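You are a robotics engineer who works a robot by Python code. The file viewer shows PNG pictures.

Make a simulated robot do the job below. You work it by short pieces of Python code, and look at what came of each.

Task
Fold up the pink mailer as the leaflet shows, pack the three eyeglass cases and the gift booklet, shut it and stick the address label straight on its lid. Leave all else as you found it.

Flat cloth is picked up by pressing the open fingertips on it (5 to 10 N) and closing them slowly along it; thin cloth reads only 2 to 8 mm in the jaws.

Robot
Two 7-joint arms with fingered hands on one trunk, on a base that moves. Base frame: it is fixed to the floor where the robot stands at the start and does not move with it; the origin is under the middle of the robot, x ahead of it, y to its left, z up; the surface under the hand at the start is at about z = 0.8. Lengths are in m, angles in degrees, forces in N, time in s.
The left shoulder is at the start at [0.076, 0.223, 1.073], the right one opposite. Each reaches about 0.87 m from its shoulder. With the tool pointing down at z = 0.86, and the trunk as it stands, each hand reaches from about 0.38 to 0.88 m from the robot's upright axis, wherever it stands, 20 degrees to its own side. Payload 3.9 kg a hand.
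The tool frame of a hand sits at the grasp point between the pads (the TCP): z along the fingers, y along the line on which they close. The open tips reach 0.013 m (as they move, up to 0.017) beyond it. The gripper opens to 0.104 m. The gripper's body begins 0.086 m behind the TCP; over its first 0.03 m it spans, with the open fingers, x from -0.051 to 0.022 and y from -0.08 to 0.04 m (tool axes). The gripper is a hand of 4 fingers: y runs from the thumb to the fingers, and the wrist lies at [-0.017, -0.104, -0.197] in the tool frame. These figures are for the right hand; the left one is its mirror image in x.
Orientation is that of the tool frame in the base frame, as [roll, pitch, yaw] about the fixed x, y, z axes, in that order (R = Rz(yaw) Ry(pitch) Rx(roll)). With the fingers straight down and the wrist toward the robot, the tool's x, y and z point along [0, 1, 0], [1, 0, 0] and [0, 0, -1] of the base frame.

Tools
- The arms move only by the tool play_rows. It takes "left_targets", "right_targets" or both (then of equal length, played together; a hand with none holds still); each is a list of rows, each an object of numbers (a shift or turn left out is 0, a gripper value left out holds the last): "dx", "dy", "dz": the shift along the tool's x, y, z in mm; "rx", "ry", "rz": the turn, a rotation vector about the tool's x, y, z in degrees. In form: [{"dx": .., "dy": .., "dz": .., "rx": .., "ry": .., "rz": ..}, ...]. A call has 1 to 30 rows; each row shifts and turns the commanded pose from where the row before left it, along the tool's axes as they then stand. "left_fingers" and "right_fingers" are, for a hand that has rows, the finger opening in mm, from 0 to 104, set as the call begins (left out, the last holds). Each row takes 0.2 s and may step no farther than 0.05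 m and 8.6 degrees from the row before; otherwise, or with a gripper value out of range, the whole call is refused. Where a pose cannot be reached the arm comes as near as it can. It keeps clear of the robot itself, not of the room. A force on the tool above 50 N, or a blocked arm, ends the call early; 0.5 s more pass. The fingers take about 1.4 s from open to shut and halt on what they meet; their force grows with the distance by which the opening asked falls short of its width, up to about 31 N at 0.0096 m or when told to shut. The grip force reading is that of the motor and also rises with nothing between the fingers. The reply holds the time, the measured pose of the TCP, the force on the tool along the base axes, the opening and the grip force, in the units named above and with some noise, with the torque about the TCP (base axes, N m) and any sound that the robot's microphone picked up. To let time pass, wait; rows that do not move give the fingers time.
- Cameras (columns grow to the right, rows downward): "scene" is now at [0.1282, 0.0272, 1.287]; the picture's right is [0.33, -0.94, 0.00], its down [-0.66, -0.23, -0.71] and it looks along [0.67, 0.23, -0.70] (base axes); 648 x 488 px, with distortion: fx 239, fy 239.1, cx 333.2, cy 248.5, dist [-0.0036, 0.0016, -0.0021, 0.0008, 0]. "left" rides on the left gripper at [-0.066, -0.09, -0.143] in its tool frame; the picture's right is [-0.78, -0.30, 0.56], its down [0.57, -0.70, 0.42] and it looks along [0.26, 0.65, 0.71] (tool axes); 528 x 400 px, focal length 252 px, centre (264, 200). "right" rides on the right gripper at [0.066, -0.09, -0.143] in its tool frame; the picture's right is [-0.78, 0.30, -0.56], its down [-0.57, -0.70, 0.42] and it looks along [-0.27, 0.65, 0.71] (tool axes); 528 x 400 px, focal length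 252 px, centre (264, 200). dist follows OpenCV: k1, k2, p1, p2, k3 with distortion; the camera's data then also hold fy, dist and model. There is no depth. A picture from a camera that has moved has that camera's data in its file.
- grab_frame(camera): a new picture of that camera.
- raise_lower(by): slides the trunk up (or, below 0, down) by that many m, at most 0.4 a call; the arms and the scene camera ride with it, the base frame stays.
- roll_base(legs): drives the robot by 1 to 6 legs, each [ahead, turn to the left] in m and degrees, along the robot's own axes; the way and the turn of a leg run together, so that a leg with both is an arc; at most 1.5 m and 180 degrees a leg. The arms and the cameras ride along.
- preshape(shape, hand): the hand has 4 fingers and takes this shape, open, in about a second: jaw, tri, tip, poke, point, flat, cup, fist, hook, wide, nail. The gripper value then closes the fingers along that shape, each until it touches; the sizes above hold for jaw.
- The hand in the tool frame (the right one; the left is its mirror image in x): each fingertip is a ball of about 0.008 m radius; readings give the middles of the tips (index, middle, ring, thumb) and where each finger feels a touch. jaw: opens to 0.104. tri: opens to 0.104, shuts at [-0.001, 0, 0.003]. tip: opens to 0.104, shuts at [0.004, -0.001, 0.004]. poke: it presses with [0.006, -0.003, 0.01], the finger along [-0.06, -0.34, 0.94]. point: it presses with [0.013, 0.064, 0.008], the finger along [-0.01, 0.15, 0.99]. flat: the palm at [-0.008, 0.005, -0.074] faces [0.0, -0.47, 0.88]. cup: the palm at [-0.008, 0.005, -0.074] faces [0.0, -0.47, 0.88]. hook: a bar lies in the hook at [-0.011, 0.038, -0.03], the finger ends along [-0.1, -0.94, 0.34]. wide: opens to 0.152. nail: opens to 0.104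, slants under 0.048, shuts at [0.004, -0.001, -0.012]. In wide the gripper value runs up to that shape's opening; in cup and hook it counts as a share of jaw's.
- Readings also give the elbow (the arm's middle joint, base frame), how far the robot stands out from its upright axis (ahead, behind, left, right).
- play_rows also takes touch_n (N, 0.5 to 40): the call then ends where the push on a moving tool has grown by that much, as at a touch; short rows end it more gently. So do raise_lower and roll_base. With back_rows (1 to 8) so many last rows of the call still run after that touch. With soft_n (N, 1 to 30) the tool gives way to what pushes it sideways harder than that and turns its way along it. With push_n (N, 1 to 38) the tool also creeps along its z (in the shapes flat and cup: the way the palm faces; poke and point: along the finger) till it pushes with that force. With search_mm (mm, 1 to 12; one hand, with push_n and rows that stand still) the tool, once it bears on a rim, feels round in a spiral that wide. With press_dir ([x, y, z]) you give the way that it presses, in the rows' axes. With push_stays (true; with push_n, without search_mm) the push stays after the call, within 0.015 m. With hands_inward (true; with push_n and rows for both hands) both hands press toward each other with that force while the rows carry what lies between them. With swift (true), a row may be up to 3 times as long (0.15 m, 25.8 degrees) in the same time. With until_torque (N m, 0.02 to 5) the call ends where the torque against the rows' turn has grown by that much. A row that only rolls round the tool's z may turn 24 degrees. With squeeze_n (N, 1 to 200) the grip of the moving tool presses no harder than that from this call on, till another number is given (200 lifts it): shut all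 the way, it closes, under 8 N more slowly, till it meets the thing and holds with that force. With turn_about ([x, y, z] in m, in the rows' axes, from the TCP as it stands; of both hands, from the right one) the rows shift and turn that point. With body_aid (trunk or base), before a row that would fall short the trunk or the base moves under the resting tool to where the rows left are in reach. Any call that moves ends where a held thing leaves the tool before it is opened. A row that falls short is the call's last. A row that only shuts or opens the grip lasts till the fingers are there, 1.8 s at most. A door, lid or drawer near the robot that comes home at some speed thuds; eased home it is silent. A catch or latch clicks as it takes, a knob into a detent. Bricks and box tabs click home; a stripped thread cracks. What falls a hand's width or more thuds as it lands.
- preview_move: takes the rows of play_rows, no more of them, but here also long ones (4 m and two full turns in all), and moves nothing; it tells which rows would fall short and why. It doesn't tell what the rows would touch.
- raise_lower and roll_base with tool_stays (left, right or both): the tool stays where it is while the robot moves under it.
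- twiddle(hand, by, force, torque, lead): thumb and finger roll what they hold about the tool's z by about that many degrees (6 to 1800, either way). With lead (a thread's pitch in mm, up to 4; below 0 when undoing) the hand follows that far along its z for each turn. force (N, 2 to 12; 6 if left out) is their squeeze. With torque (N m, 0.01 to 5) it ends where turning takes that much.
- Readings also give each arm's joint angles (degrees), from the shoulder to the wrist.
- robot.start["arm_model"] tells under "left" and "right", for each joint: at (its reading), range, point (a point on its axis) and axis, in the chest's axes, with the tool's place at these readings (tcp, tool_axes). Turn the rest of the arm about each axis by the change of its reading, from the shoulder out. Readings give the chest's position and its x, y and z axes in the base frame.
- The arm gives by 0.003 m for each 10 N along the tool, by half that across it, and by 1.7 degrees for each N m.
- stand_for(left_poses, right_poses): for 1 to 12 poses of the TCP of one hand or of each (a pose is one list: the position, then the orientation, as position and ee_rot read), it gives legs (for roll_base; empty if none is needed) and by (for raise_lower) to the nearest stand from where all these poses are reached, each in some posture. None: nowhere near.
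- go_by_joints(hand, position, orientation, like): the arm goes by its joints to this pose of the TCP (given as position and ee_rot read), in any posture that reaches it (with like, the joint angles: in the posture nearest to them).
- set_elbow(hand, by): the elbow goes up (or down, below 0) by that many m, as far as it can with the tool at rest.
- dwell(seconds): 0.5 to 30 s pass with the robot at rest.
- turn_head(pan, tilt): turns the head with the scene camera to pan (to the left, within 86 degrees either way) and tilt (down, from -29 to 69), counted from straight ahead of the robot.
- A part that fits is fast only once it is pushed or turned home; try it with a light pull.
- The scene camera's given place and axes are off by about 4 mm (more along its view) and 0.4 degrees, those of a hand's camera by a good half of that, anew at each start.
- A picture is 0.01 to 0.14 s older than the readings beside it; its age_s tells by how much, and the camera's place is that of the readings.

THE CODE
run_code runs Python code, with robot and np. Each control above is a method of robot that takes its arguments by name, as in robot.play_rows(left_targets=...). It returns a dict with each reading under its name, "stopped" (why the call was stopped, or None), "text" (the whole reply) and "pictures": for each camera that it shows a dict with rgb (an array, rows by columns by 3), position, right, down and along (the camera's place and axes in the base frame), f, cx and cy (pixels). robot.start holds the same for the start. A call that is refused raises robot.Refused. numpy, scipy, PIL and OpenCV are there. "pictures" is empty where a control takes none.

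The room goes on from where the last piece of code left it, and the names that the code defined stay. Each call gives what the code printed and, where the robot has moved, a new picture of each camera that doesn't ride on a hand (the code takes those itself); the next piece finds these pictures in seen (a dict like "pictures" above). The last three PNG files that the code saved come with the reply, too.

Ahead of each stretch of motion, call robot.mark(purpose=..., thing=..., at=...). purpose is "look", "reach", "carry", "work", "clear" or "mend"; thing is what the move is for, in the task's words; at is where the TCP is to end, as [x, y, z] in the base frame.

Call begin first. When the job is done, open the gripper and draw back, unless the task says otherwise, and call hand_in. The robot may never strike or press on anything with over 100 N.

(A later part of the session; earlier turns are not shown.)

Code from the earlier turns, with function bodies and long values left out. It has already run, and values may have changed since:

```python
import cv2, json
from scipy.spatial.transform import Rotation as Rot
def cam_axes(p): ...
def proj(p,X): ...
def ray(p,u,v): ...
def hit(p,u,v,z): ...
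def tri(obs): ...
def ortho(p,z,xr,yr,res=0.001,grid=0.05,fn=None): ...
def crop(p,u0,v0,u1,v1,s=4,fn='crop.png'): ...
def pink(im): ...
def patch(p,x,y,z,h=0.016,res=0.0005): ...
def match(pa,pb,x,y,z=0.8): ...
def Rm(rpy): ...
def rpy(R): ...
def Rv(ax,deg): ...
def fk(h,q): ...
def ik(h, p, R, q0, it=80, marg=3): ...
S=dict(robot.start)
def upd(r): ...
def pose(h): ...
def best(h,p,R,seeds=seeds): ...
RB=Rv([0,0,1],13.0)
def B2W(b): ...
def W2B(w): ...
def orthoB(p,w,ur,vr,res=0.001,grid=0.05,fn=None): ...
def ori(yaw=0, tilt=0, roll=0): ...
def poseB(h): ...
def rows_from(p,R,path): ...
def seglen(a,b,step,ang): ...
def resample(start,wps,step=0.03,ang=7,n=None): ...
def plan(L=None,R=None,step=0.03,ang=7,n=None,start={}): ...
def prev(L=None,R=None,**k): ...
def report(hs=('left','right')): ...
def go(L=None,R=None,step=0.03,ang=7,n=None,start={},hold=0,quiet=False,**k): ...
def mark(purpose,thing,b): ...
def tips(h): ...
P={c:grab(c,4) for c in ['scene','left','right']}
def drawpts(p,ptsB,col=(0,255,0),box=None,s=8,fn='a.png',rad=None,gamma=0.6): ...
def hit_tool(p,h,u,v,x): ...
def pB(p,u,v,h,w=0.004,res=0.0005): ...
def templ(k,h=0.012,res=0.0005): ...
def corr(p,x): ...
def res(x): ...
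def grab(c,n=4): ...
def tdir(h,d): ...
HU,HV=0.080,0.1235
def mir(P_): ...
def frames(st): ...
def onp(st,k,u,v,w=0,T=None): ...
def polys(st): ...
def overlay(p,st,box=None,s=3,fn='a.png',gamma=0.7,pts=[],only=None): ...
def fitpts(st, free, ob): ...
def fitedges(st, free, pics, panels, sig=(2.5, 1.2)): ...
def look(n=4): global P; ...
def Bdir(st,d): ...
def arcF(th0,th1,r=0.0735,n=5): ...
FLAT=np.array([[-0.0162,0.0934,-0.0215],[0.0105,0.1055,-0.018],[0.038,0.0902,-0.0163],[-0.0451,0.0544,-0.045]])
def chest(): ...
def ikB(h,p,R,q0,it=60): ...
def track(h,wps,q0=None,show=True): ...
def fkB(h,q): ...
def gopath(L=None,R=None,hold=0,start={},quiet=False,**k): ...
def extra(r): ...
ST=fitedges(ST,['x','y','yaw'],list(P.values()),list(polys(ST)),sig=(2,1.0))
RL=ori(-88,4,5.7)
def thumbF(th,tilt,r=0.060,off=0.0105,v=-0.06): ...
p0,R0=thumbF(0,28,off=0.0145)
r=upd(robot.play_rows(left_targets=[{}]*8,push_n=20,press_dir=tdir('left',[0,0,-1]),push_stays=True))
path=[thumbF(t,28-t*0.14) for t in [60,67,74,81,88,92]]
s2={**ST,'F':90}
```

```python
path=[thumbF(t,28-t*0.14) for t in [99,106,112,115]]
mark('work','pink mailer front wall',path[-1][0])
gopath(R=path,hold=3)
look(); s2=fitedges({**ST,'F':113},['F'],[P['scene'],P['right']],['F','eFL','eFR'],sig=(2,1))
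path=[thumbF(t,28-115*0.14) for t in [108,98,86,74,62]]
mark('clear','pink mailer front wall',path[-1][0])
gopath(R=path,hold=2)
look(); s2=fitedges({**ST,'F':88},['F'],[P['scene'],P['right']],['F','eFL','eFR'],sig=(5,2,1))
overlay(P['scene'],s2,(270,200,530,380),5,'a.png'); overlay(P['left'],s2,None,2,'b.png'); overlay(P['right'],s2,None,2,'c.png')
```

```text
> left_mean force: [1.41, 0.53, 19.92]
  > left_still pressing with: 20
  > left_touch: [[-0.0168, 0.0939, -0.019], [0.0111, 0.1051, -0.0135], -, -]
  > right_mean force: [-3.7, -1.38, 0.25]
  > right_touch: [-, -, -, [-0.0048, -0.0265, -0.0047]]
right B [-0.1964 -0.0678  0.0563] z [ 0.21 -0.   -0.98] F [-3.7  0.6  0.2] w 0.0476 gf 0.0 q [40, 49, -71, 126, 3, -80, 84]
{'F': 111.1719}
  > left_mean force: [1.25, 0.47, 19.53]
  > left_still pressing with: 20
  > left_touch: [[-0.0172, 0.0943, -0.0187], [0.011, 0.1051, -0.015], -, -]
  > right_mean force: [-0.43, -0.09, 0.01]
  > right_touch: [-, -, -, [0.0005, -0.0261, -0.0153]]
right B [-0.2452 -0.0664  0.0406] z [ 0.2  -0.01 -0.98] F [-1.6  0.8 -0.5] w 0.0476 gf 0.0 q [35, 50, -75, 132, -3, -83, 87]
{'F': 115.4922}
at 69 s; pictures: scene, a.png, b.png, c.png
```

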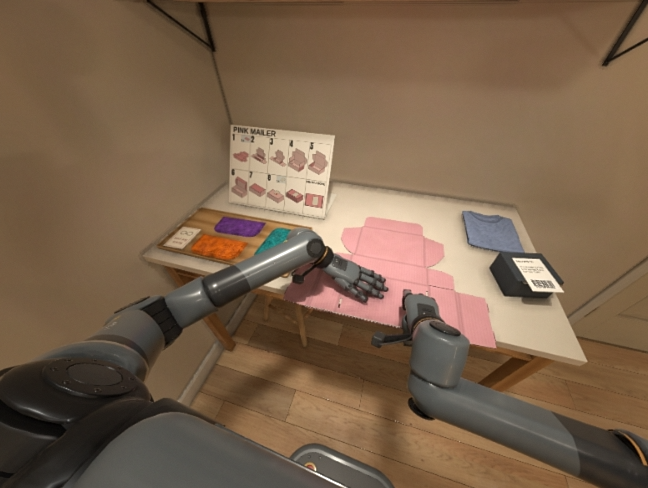

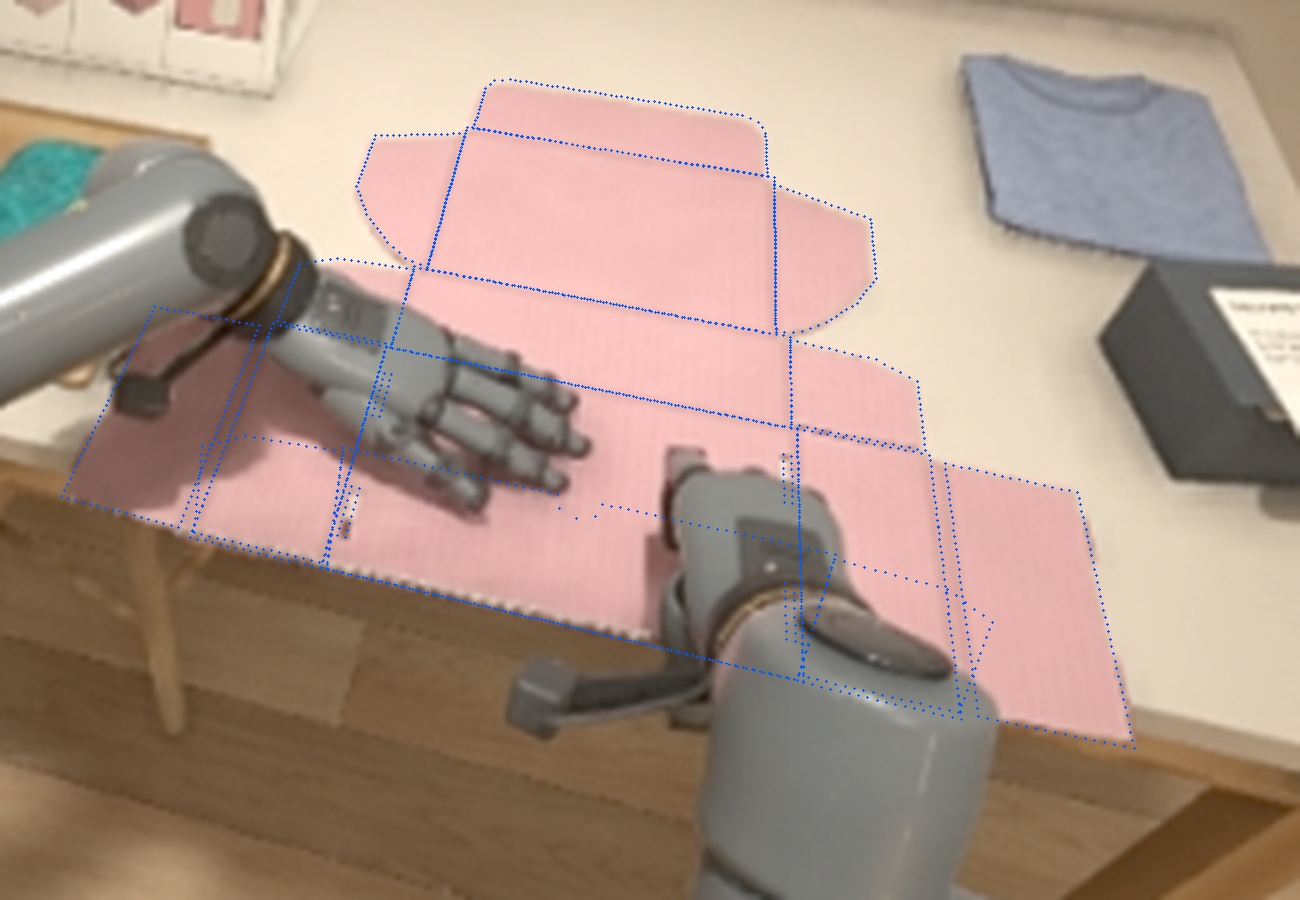

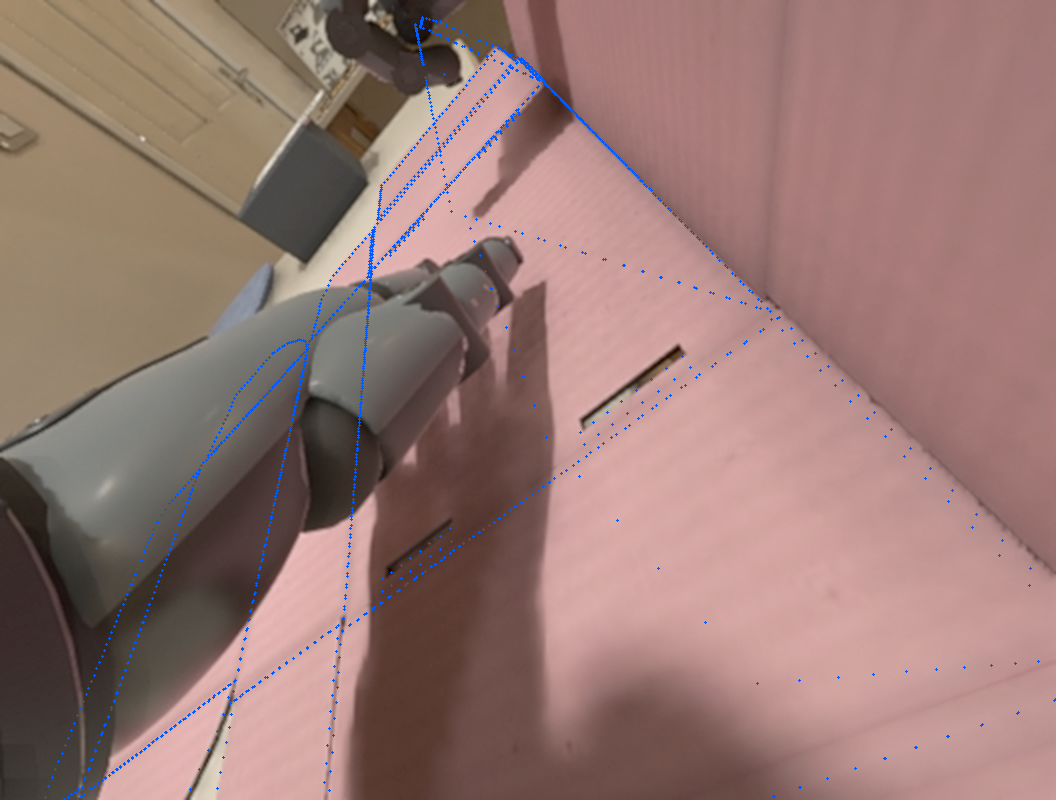

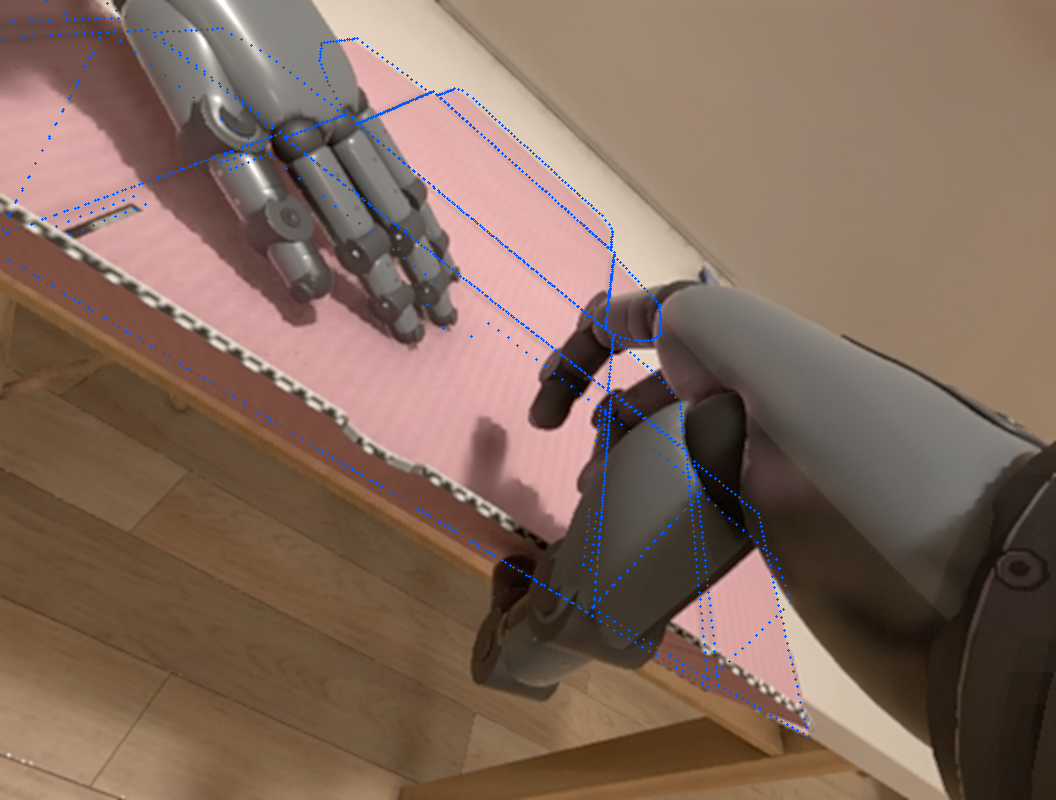

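```python
def cmdB(h,R=None):
    p,Rm_=poseB(h); F=np.array(S.get(h+'_force'))@RB; M=np.array(S[h+'_moment'])@RB
    if np.linalg.norm(F)<2.5: return p,(Rm_ if R is None else R)
    z=Rm_[:,2]; Fz=(F@z)*z
    return p-Fz*0.00045-(F-Fz)*0.0002,(Rot.from_rotvec(-np.radians(1.7*M)).as_matrix()@Rm_ if R is None else R)
print(cmdB('left'),RL)
pL=onp(ST,'floor',0.064,0.005,0.009)-RL@FLAT[1]
c=cmdB('left',RL)
mark('reach','pink mailer',pL)
go(L=[(np.array([c[0][0],c[0][1],pL[2]+0.010]),RL),(pL+[-0.005,0,0.010],RL),(pL+[0,0,-0.004],RL)],start={'left':c},step=0.015)
mark('work','pink mailer',pL+[0,0,-0.012])
r=upd(robot.play_rows(left_targets=[{}]*6,push_n=16,press_dir=tdir('left',[0,0,-1]),push_stays=True)); extra(r); report()
print(np.round(tips('left')-[ST['x'],ST['y'],0],4))
look(); ST=fitedges({**ST,'F':58},['x','y','yaw'],list(P.values()),[k for k in polys(ST) if k not in('F','eFL','eFR')],sig=(1.5,1))
ST=fitedges(ST,['F'],[P['right']],['F','eFL','eFR'],sig=(2,1))
overlay(P['right'],ST,None,2,'c.png')
```

```text
(array([-0.15017013,  0.09273447, -0.03513852]), array([[ 0.99404465,  0.03373581,  0.10362014],
       [ 0.0417976 , -0.99618218, -0.07664214],
       [ 0.10063896,  0.08051678, -0.99165964]])) [[ 0.99444941  0.02789051  0.10145192]
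 [ 0.03472694 -0.99719815 -0.06625621]
 [ 0.09931975  0.06941157 -0.99263166]]
  > left_touch: [[-0.0163, 0.0945, -0.0176], [0.0108, 0.1059, -0.014], -, -]
left B [-0.1145  0.1072 -0.0221] z [ 0.1  -0.09 -0.99] F [-0.9  2.6  7.2] w 0.0003 gf 0.0 q [31, 44, -35, 93, 84, -64, -56]
  > left_mean force: [-2.13, 2.99, 11.2]
  > left_still pressing with: 16
  > left_touch: [[-0.0165, 0.0956, -0.0217], [0.0115, 0.107, -0.0174], -, -]
  > right_mean force: [0.25, -0.12, 0.17]
left B [-0.115   0.1054 -0.0268] z [ 0.1  -0.12 -0.99] F [-1.8  3.8 14.6] w 0.0003 gf 0.1 q [30, 43, -34, 92, 85, -63, -58]
right B [-0.2449 -0.0664  0.0401] z [ 0.2  -0.01 -0.98] F [ 0.6 -0.4  0.4] w 0.0471 gf 0.1 q [35, 50, -74, 132, -3, -83, 87]
[[0.0326 0.0188 0.0091]
 [0.0624 0.0076 0.0091]
 [0.0886 0.0203 0.0119]
 [0.0048 0.0609 0.0231]]
{'x': -0.1499, 'y': -0.0001, 'yaw': 1.0848}
{'F': 54.7422}
at 72 s; pictures: scene, c.png
```

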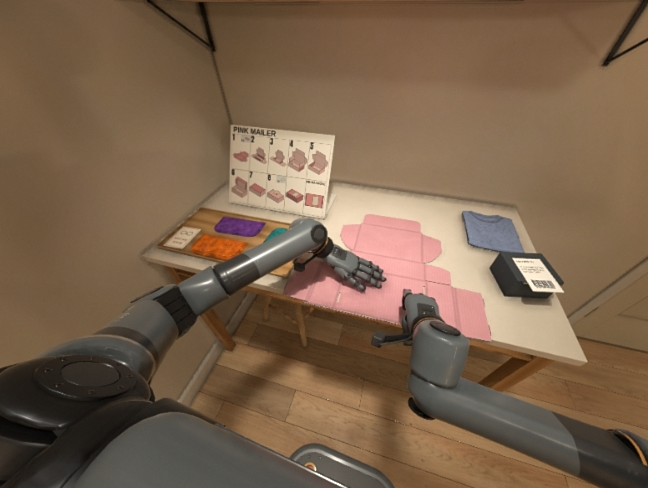

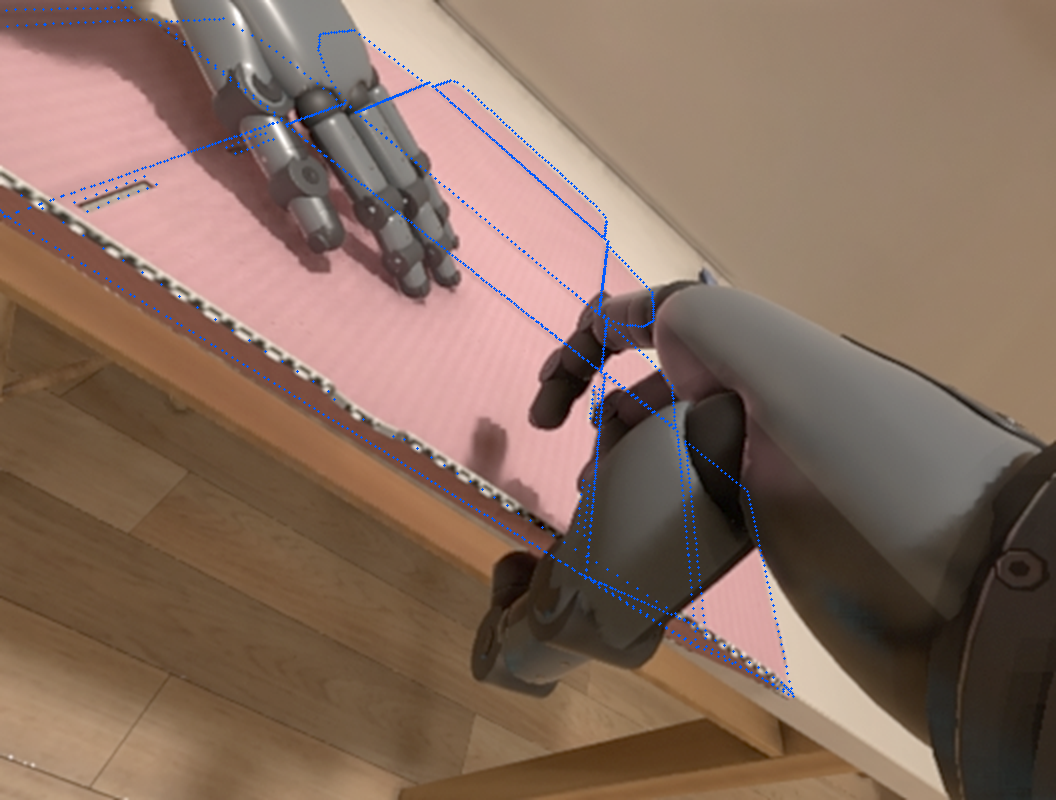

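```python
c=cmdB('left',RL)
pL=onp(ST,'floor',0.068,0.012,0.009)-RL@FLAT[1]
mark('mend','pink mailer',pL)
a=np.array([c[0][0],c[0][1],pL[2]])
gopath(L=[(a+[0,0,0.002],RL),(a+[0,0,0.016],RL),((a+pL)/2+[0,0,0.02],RL),(pL+[0,0,0.012],RL),(pL+[0,0,-0.002],RL),(pL+[0,0,-0.009],RL)],start={'left':c})
mark('work','pink mailer',pL+[0,0,-0.012])
r=upd(robot.play_rows(left_targets=[{}]*4,push_n=16,press_dir=tdir('left',[0,0,-1]),push_stays=True)); extra(r); report(['left'])
look(); ST=fitedges(ST,['x','y','yaw'],list(P.values()),[k for k in polys(ST) if k not in('F','eFL','eFR')],sig=(1.5,1))
print(np.round(tips('left')-[ST['x'],ST['y'],0],4))
overlay(P['left'],ST,None,2,'a.png')
```

```text
> left_touch: [[-0.0167, 0.0946, -0.0197], [0.0104, 0.1067, -0.0157], -, -]
left B [-0.0942  0.1215 -0.0238] z [ 0.09 -0.09 -0.99] F [0.9 4.6 8.8] w 0.0003 gf 0.0 q [34, 42, -34, 87, 86, -66, -60]
  > left_mean force: [-1.01, 4.21, 10.68]
  > left_still pressing with: 16
  > left_touch: [[-0.0168, 0.0957, -0.0217], [0.0104, 0.1083, -0.0177], -, -]
  > right_mean force: [0.11, -0.05, -0.19]
left B [-0.0934  0.1203 -0.0269] z [ 0.1  -0.11 -0.99] F [-1.   4.2 13.7] w 0.0959 gf 0.0 q [33, 42, -33, 86, 86, -65, -62]
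{'x': -0.1486, 'y': -0.0019, 'yaw': 1.2238}
[[0.0389 0.0276 0.0097]
 [0.0673 0.017  0.0097]
 [0.0941 0.03   0.0112]
 [0.0101 0.0701 0.0225]]
at 75 s; pictures: scene, a.png
```

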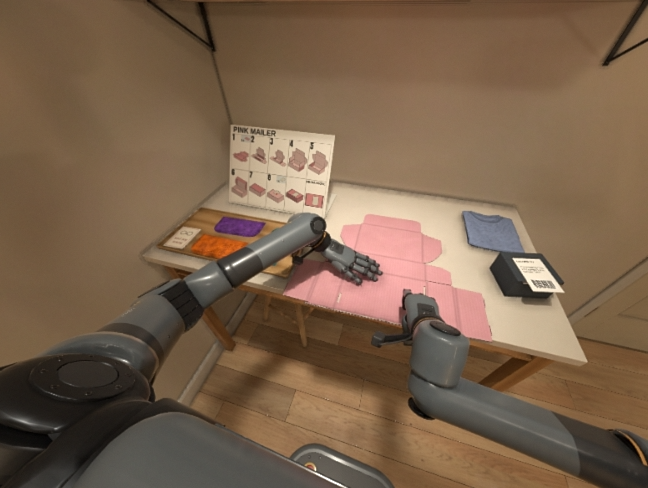

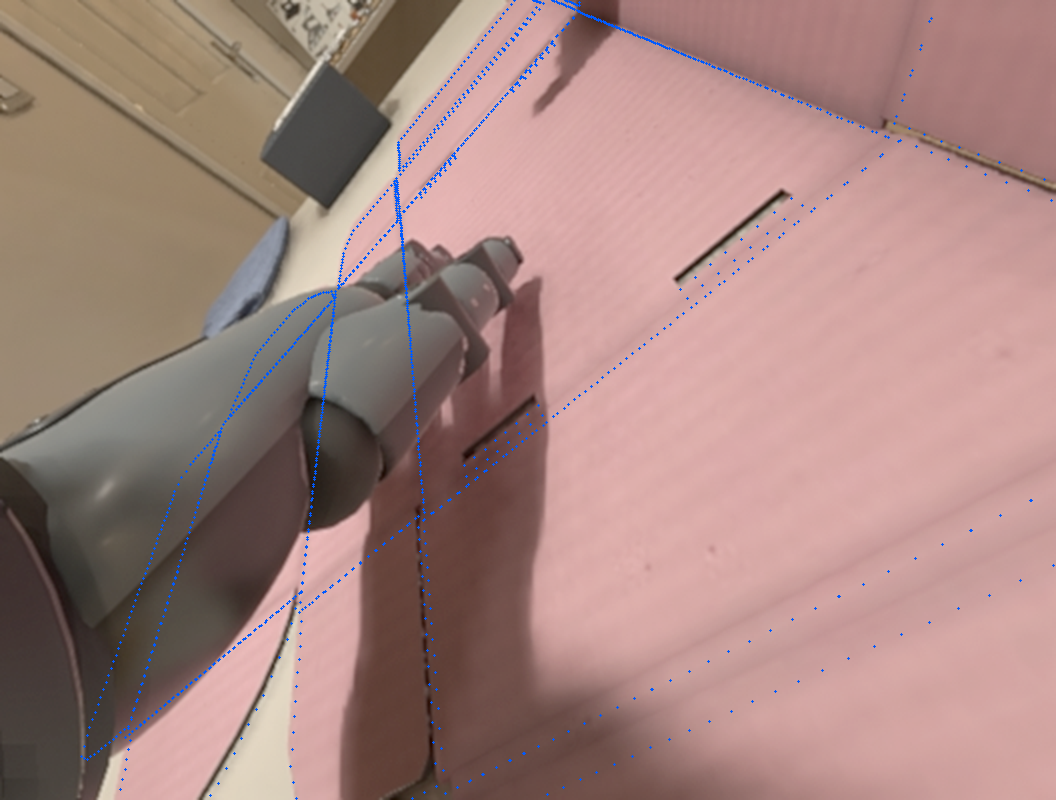

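```python
def scan(st,k,rng,pics,panels=None,sg=1.2):
    G=[]
    for p in pics:
        k_=np.clip(pink(p['rgb']),0.07,0.15); g=np.hypot(cv2.Sobel(k_,cv2.CV_32F,1,0),cv2.Sobel(k_,cv2.CV_32F,0,1)); G.append(cv2.GaussianBlur(g,(0,0),sg))
    out=[]
    for a in rng:
        D=polys({**st,k:a}); X=[]
        for kk in panels or [k]:
            Q=D[kk]
            for a_,b_ in zip(Q,np.roll(Q,-1,0)): X.append(np.linspace(a_,b_,max(2,int(round(np.linalg.norm(a_-b_)/0.003+0.01)))))
        X=B2W(np.vstack(X)); c=0
        for p,g in zip(pics,G):
            uv=proj(p,X).astype(np.float32); uv[(X-p['position'])@p['along']<0.03]=-9
            c+=cv2.remap(g,uv[None,:,0],uv[None,:,1],cv2.INTER_LINEAR).sum()
        out.append(c)
    out=np.array(out); pk=[i for i in range(1,len(out)-1) if out[i]>=out[i-1] and out[i]>=out[i+1]]
    pk=sorted(pk,key=lambda i:-out[i])[:3]; print(k,[(float(rng[i]),round(float(out[i]),1)) for i in pk])
    return float(rng[pk[0]]) if pk else st[k]
path=[thumbF(t,12,v=-0.05) for t in [62,74,86,98,110,122,133,142,147,149]]
mark('work','pink mailer front wall',path[-1][0])
gopath(R=path,hold=3)
look(); scan(ST,'F',np.arange(120,165,0.5),[P['scene'],P['right']],['F','eFL','eFR'])
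overlay(P['right'],{**ST,'F':145},None,2,'a.png')
path=[thumbF(t,12,v=-0.05) for t in [142,130,116,102,90,80,76]]
mark('clear','pink mailer front wall',path[-1][0])
gopath(R=path,hold=2)
look(); ST['F']=scan(ST,'F',np.arange(70,110,0.5),[P['scene'],P['right']],['F','eFL','eFR'])
overlay(P['right'],ST,None,2,'b.png');overlay(P['left'],ST,None,2,'c.png')
```

```text
> left_mean force: [2.73, 1.37, 15.7]
  > left_still pressing with: 16
  > left_touch: [[-0.0175, 0.0938, -0.0194], [0.011, 0.1053, -0.0143], -, -]
  > right_mean force: [-10.86, -4.51, 9.97]
  > right_touch: [-, -, -, [0.0023, -0.0283, -0.0038]]
right B [-0.1522 -0.0531  0.0425] z [ 0.2   0.01 -0.98] F [-12.3  -2.9   9.5] w 0.0476 gf 0.1 q [43, 43, -70, 116, 6, -75, 82]
F [(160.0, 8.9), (155.0, 8.9), (124.0, 8.5)]
  > left_mean force: [1.06, 0.91, 16.75]
  > left_still pressing with: 16
  > left_touch: [[-0.0168, 0.0955, -0.0197], [0.0116, 0.1055, -0.0151], -, -]
  > right_mean force: [-0.28, 0.15, 0.05]
  > right_touch: [-, -, -, [0.0012, -0.0246, -0.0137]]
right B [-0.2126 -0.0548  0.0472] z [ 0.21 -0.01 -0.98] F [-0.6  0.4  0.1] w 0.0476 gf 0.0 q [38, 46, -72, 127, -1, -83, 85]
F [(78.0, 28.6), (101.5, 14.5), (95.5, 13.5)]
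at 80 s; pictures: scene, a.png, b.png, c.png
```

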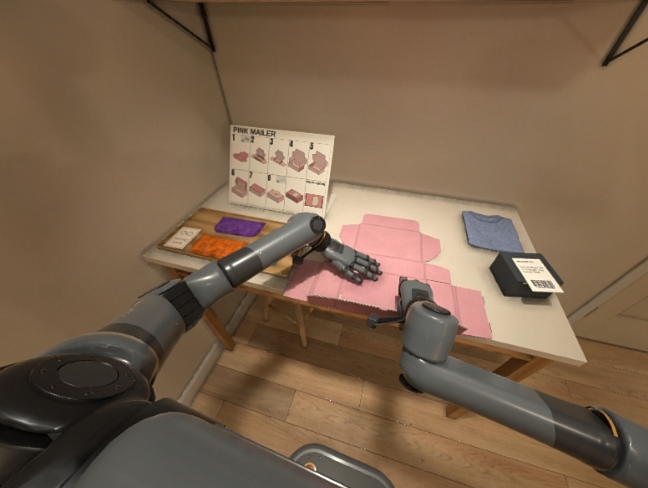

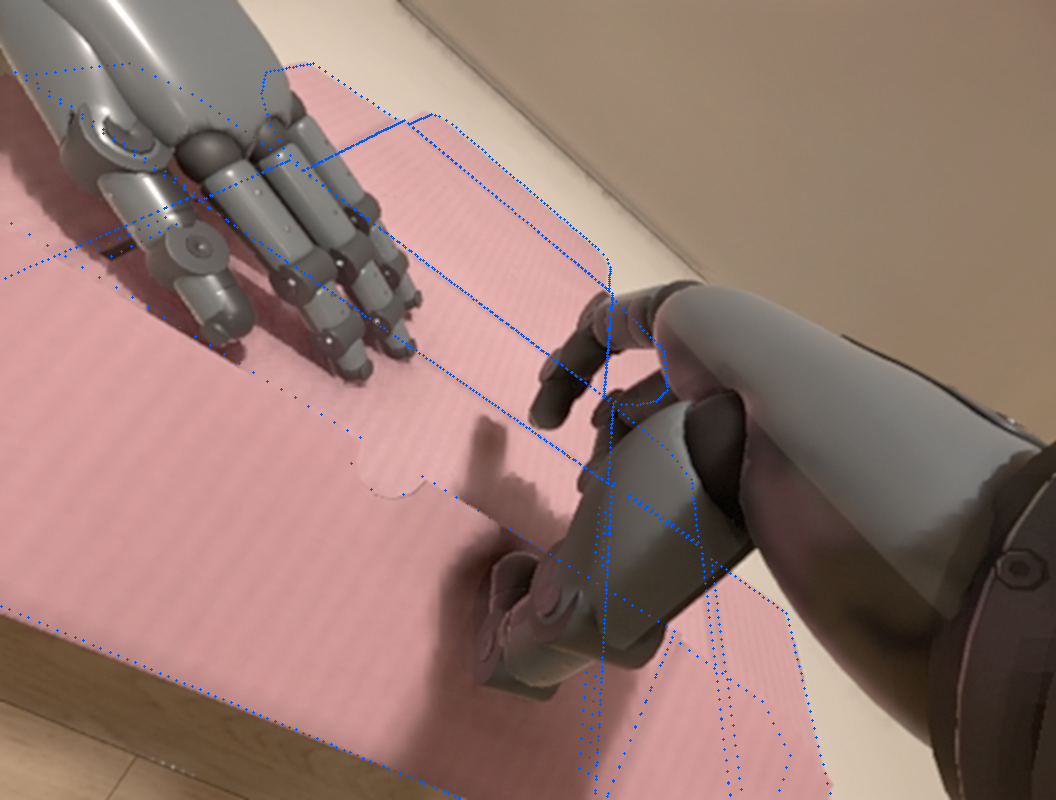

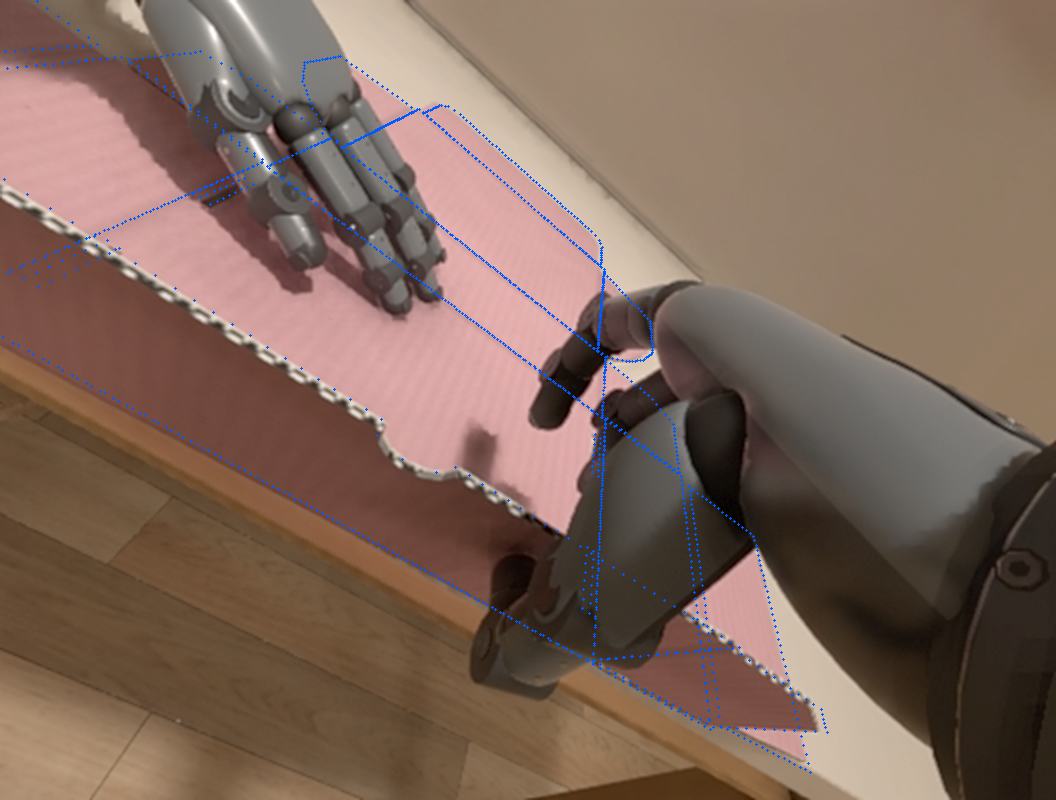

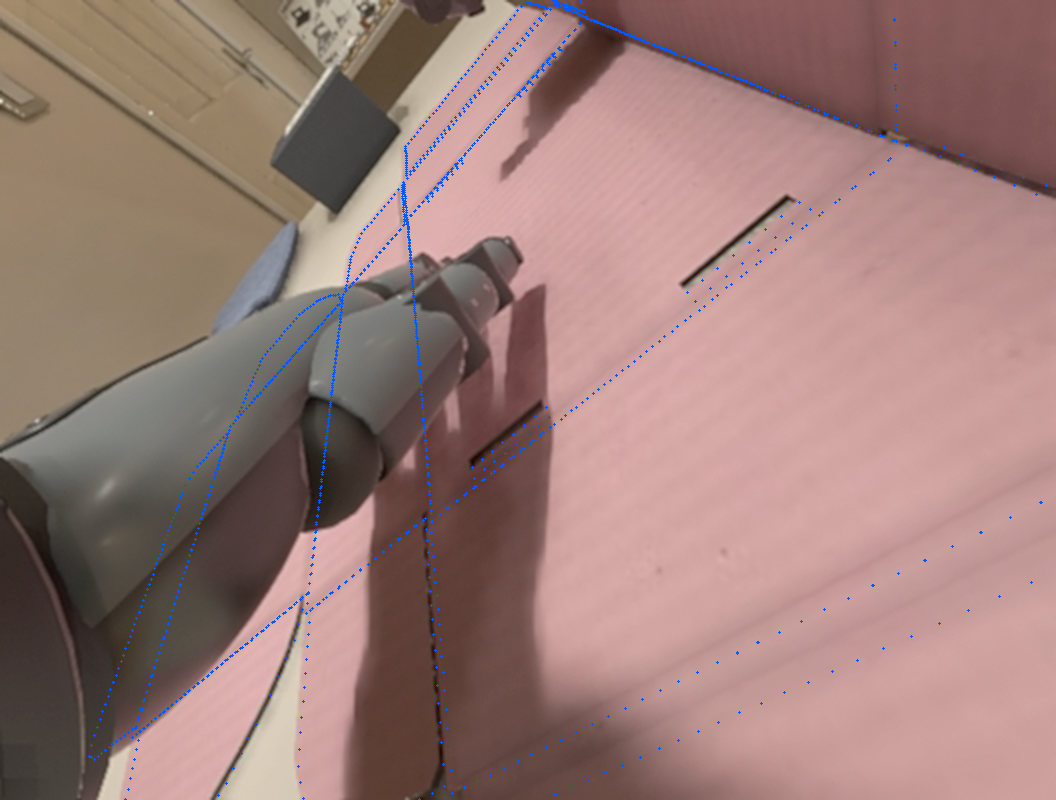

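```python
ST['F']=73
T={**ST,'x':-0.168,'yaw':0,'y':-0.003}
NI=lambda h,w: np.array([(0.0112 if h=='right' else -0.0112), w/2000+0.008, np.interp(w,[48,60,75,100],[-0.0118,-0.0043,0.001,0.0035])])
for roll in [-8,-15]:
    Rh=ori(-88,-5,roll); ph=onp(T,'B',0.103,0.085,0.011)-Rh@NI('left',90)
    print('cam',np.round(ph+Rh@[-0.066,-0.09,-0.143]-[T['x'],T['y'],0],3))
    track('left',[(ph,Rh)])
NS=np.array([0.004,-0.001,-0.012])
def pinchF(T,th,rel=76,tilt=None,v=0.04):
    p=onp({**T,'F':rel},'F',-HU-0.059,v); h=onp(T,'floor',HU,v)
    p=h+Rv(Bdir(T,[0,1,0]),th)@(p-h)
    R=ori(0,14-0.62*th if tilt is None else tilt); return p-R@NS,R
track('right',[pinchF(T,t) for t in (0,35,72)])
for th in [35,63,100,135]:
    tip=onp({**T,'B':th,'lid':12},'tuck',0.365,0.05,-0.01); R=ori(-10 if th<90 else -45,0)
    track('left',[(tip-R@NI('left',90),R)])
```

```text
cam [0.066 0.214 0.176]
[-0.055  0.135  0.018] [57, 38, -45, 61, 94, -80, -58] marg 34 err 0.0 0.0 elbow [-0.35  0.33  0.26] wrist [-0.01  0.22  0.22]
cam [0.086 0.214 0.179]
[-0.054  0.135  0.016] [63, 31, -46, 45, 97, -87, -62] marg 28 err 0.0 0.0 elbow [-0.33  0.29  0.27] wrist [0.01 0.22 0.21]
[-0.258  0.033  0.047] [26, 23, -71, 121, -18, -93, 75] marg 22 err 0.0 0.0 elbow [-0.51 -0.3   0.11] wrist [-0.41  0.02  0.21]
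[-0.199  0.033  0.136] [64, 33, -65, 117, 44, -97, 84] marg 18 err 0.0 0.0 elbow [-0.37 -0.31  0.27] wrist [-0.28  0.02  0.35]
[-0.093  0.033  0.174] [92, 24, -75, 69, 89, -86, 59] marg 28 err 0.0 0.0 elbow [-0.34 -0.23  0.39] wrist [-0.08  0.02  0.4 ]
[0.074 0.067 0.194] [69, 31, -46, 67, 45, -73, 36] marg 42 err 0.0 0.0 elbow [-0.32  0.28  0.3 ] wrist [-0.03  0.1   0.39]
[-0.04   0.067  0.271] [72, 52, -52, 102, 58, -83, 55] marg 31 err 0.0 0.0 elbow [-0.34  0.37  0.35] wrist [-0.14  0.1   0.47]
[-0.2    0.092  0.276] [52, 72, -29, 134, 82, -76, 29] marg 10 err 0.0 0.0 elbow [-0.43  0.46  0.34] wrist [-0.26  0.18  0.47]
[-0.341  0.092  0.18 ] [-5, 63, -4, 141, 55, -82, 30] marg 3 err 0.194 28.3 elbow [-0.59  0.49  0.22] wrist [-0.31  0.29  0.3 ]
at 80 s; pictures: none, as the robot has not moved
```

```python
Rh=ori(-88,-5,-12); ph=onp(T,'B',0.103,0.085,0.011)-Rh@NI('left',90)
c=cmdB('left',RL); a=c[0]
pp,Rp=pinchF(ST,0,rel=73,tilt=15)
pr0=poseB('right')[0]
mark('reach','pink mailer front wall',pp)
Lp=[(a+[0,0,0.02],RL),(a+[0,0,0.05],RL),(a+[0.008,0.004,0.075],ori(-88,2,2)),(ph+[-0.015,-0.005,0.05],ori(-88,0,-2)),(ph+[-0.005,0,0.05],ori(-88,-3,-7)),(ph+[0,0,0.05],Rh),(ph+[0,0,0.05],Rh)]
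Rp_=[(pr0+[-0.008,0,0],ori(0,12)),(pr0+[-0.018,0.012,0.002],ori(0,13))]+[((pr0+[-0.02,0.012,0.002])*(1-t)+pp*t,Rp) for t in (0.25,0.5,0.75,0.93,1)]
gopath(L=Lp,R=Rp_,start={'left':c})
r=upd(robot.preshape(shape='nail',hand='left'))
mark('work','pink mailer front wall',pp)
r=upd(robot.play_rows(right_targets=[{}],right_fingers=0,squeeze_n=12)); extra(r); report()
print(S['right_fingertips'],S['left_fingertips'])
look(); s2={**ST}
overlay(P['scene'],s2,(270,170,530,380),5,'a.png'); overlay(P['right'],s2,None,2,'c.png')
```

```text
left B [-0.0551  0.1383  0.0633] z [-0.22  0.08 -0.97] F [0.8 0.  0.1] w 0.0 gf 0.1 q [58, 35, -37, 59, 92, -91, -55]
right B [-0.2439  0.0313  0.0477] z [ 0.26  0.   -0.97] F [ 0.1 -0.2  0.5] w 0.0476 gf 0.1 q [41, 30, -80, 122, -8, -93, 89]
  > left_mean force: [0.07, 0.04, 0.14]
  > right_mean force: [0.0, -0.07, -0.01]
  > right_touch: [[0.0101, -0.0029, -0.0075], -, -, [0.0002, -0.0066, -0.0135]]
left B [-0.0551  0.1383  0.0632] z [-0.22  0.08 -0.97] F [ 0.3 -1.   0.8] w 0.0955 gf 0.0 q [58, 35, -37, 59, 92, -91, -55]
right B [-0.2437  0.031   0.0476] z [ 0.26  0.   -0.97] F [ 0.5 -0.2  0.1] w 0.0003 gf 12.0 q [41, 30, -80, 122, -8, -93, 89]
[[0.0067, 0.003, -0.0131], [-0.0118, -0.0033, -0.0503], [-0.0306, -0.0066, -0.0593], [0.0016, -0.0126, -0.0136]] [[-0.0121, 0.058, 0.0026], [0.0111, -0.0038, -0.0457], [0.0299, -0.0071, -0.0539], [-0.0002, -0.0604, 0.001]]
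at 94 s; pictures: scene, a.png, c.png
```

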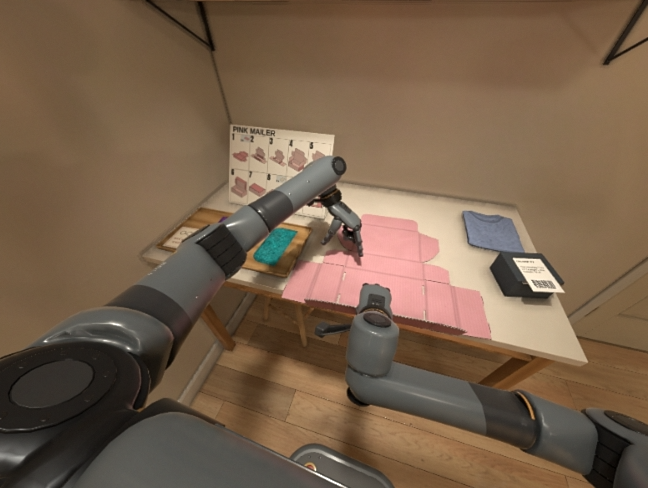

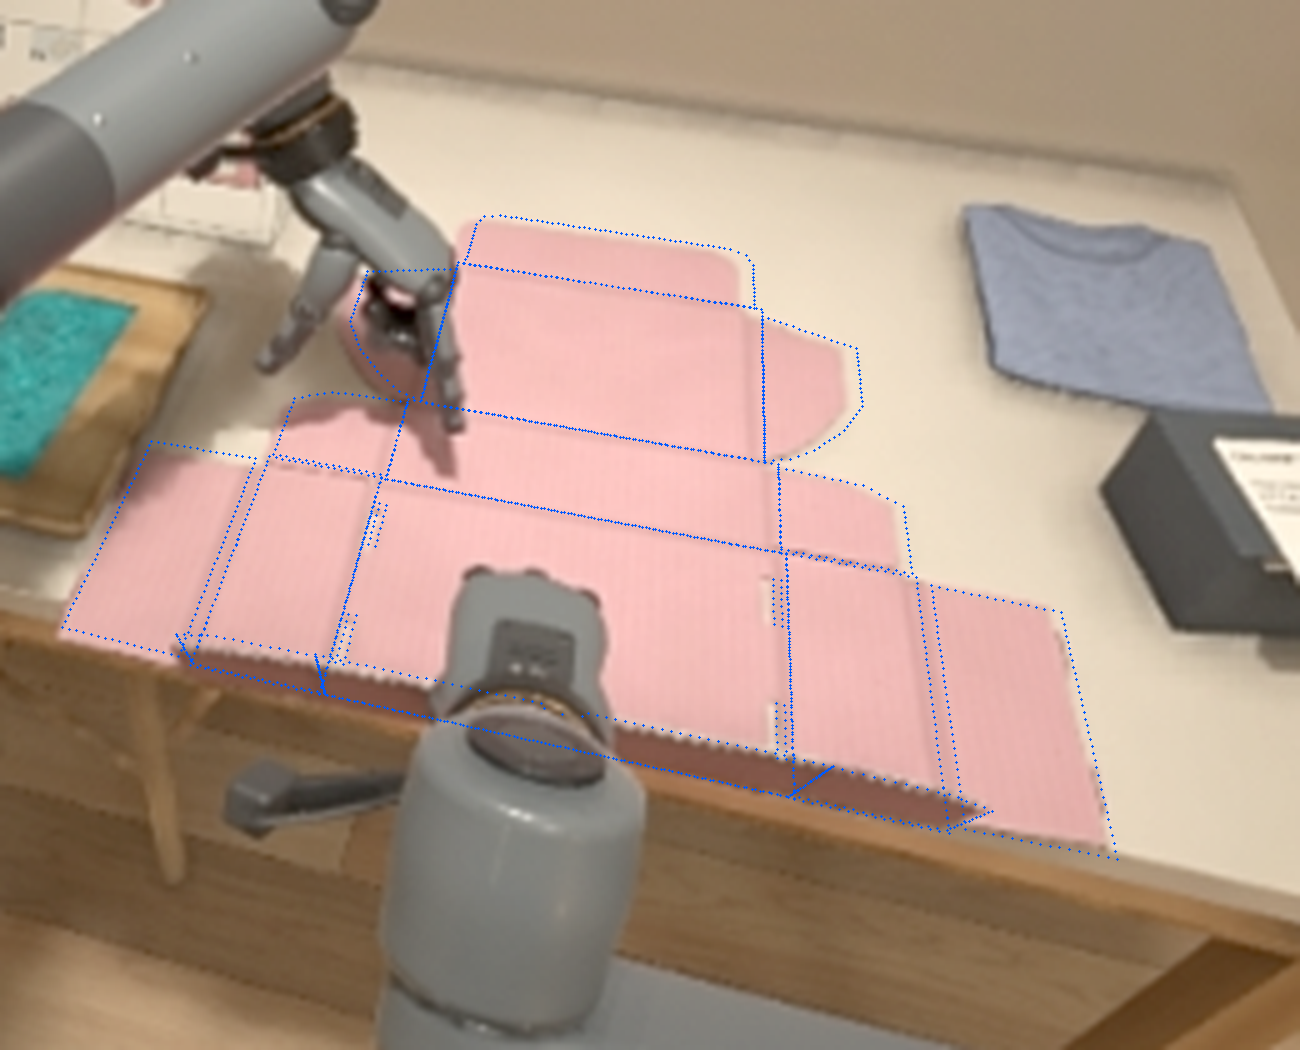

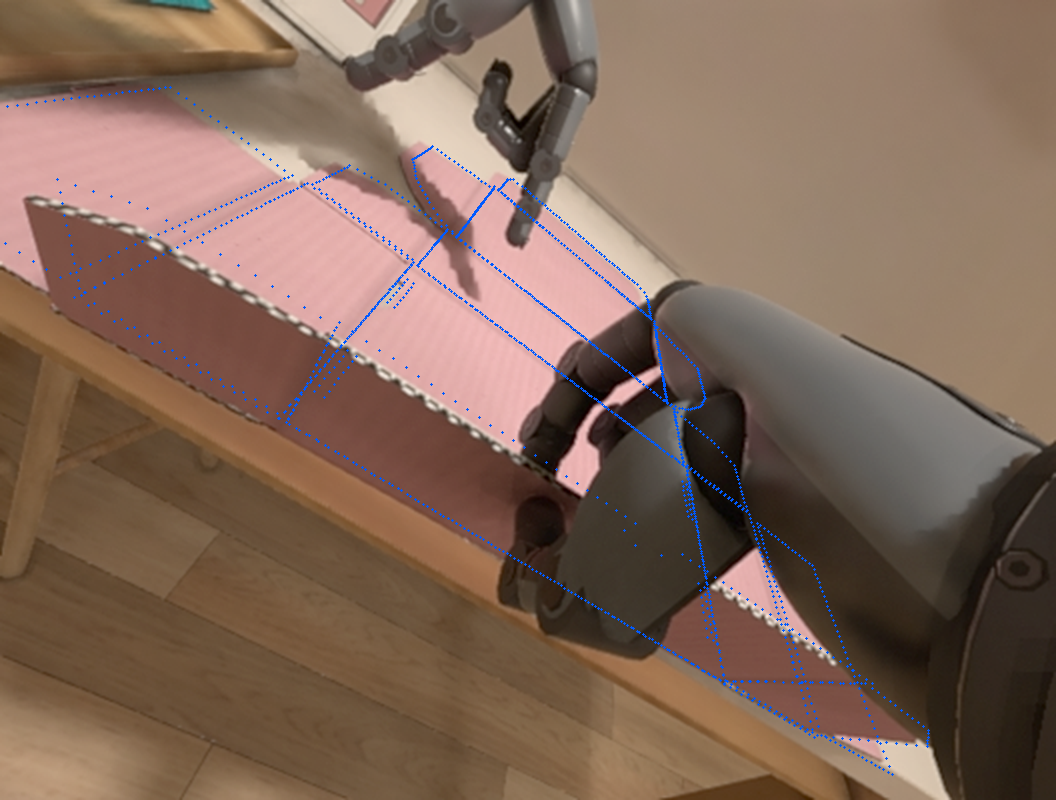

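```python
flatp=[k for k in polys(ST) if k not in('F','eFL','eFR')]
ST=fitedges({**ST,'x':-0.150,'y':0.002,'yaw':2.7},['x','y','yaw'],list(P.values()),flatp,sig=(1.5,1))
ST['F']=scan(ST,'F',np.arange(60,90,0.5),[P['scene'],P['right']],['F','eFL','eFR'])
p,R=poseB('right')
loc=Rv([0,0,1],-ST['yaw'])@(p-[ST['x'],ST['y'],0]); print(loc)
p2=np.array([-0.168,-0.008,0])+Rv([0,0,1],-0.5)@loc; R2=Rv([0,0,1],-0.5-ST['yaw'])@R
mark('carry','pink mailer',p2)
go(R=[(p2,R2)],n=5,hold=1)
look()
ST=fitedges({**ST,'x':-0.166,'y':-0.006,'yaw':0.5},['x','y','yaw'],list(P.values()),flatp,sig=(2.5,1))
ST['F']=scan(ST,'F',np.arange(60,90,0.5),[P['scene'],P['right']],['F','eFL','eFR'])
overlay(P['scene'],ST,(270,170,530,380),5,'a.png'); overlay(P['left'],ST,None,2,'b.png'); overlay(P['right'],ST,None,2,'c.png')
```

```text
{'x': -0.1536, 'y': 0.002, 'yaw': 2.5}
F [(74.0, 35.6), (62.0, 15.3)]
[-0.08871047  0.03286368  0.0476    ]
  > right_touch: [[0.0029, -0.0035, -0.0076], -, -, [0.0011, -0.0066, -0.0141]]
right B [-0.2574  0.0275  0.0458] z [ 0.26 -0.02 -0.97] F [-0.  -0.1  1.1] w 0.0001 gf 12.4 q [40, 29, -81, 123, -9, -97, 91]
{'x': -0.1656, 'y': 0.0005, 'yaw': 4.7898}
F [(75.0, 32.4), (62.0, 16.8)]
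at 102 s; pictures: scene, a.png, b.png, c.png
```

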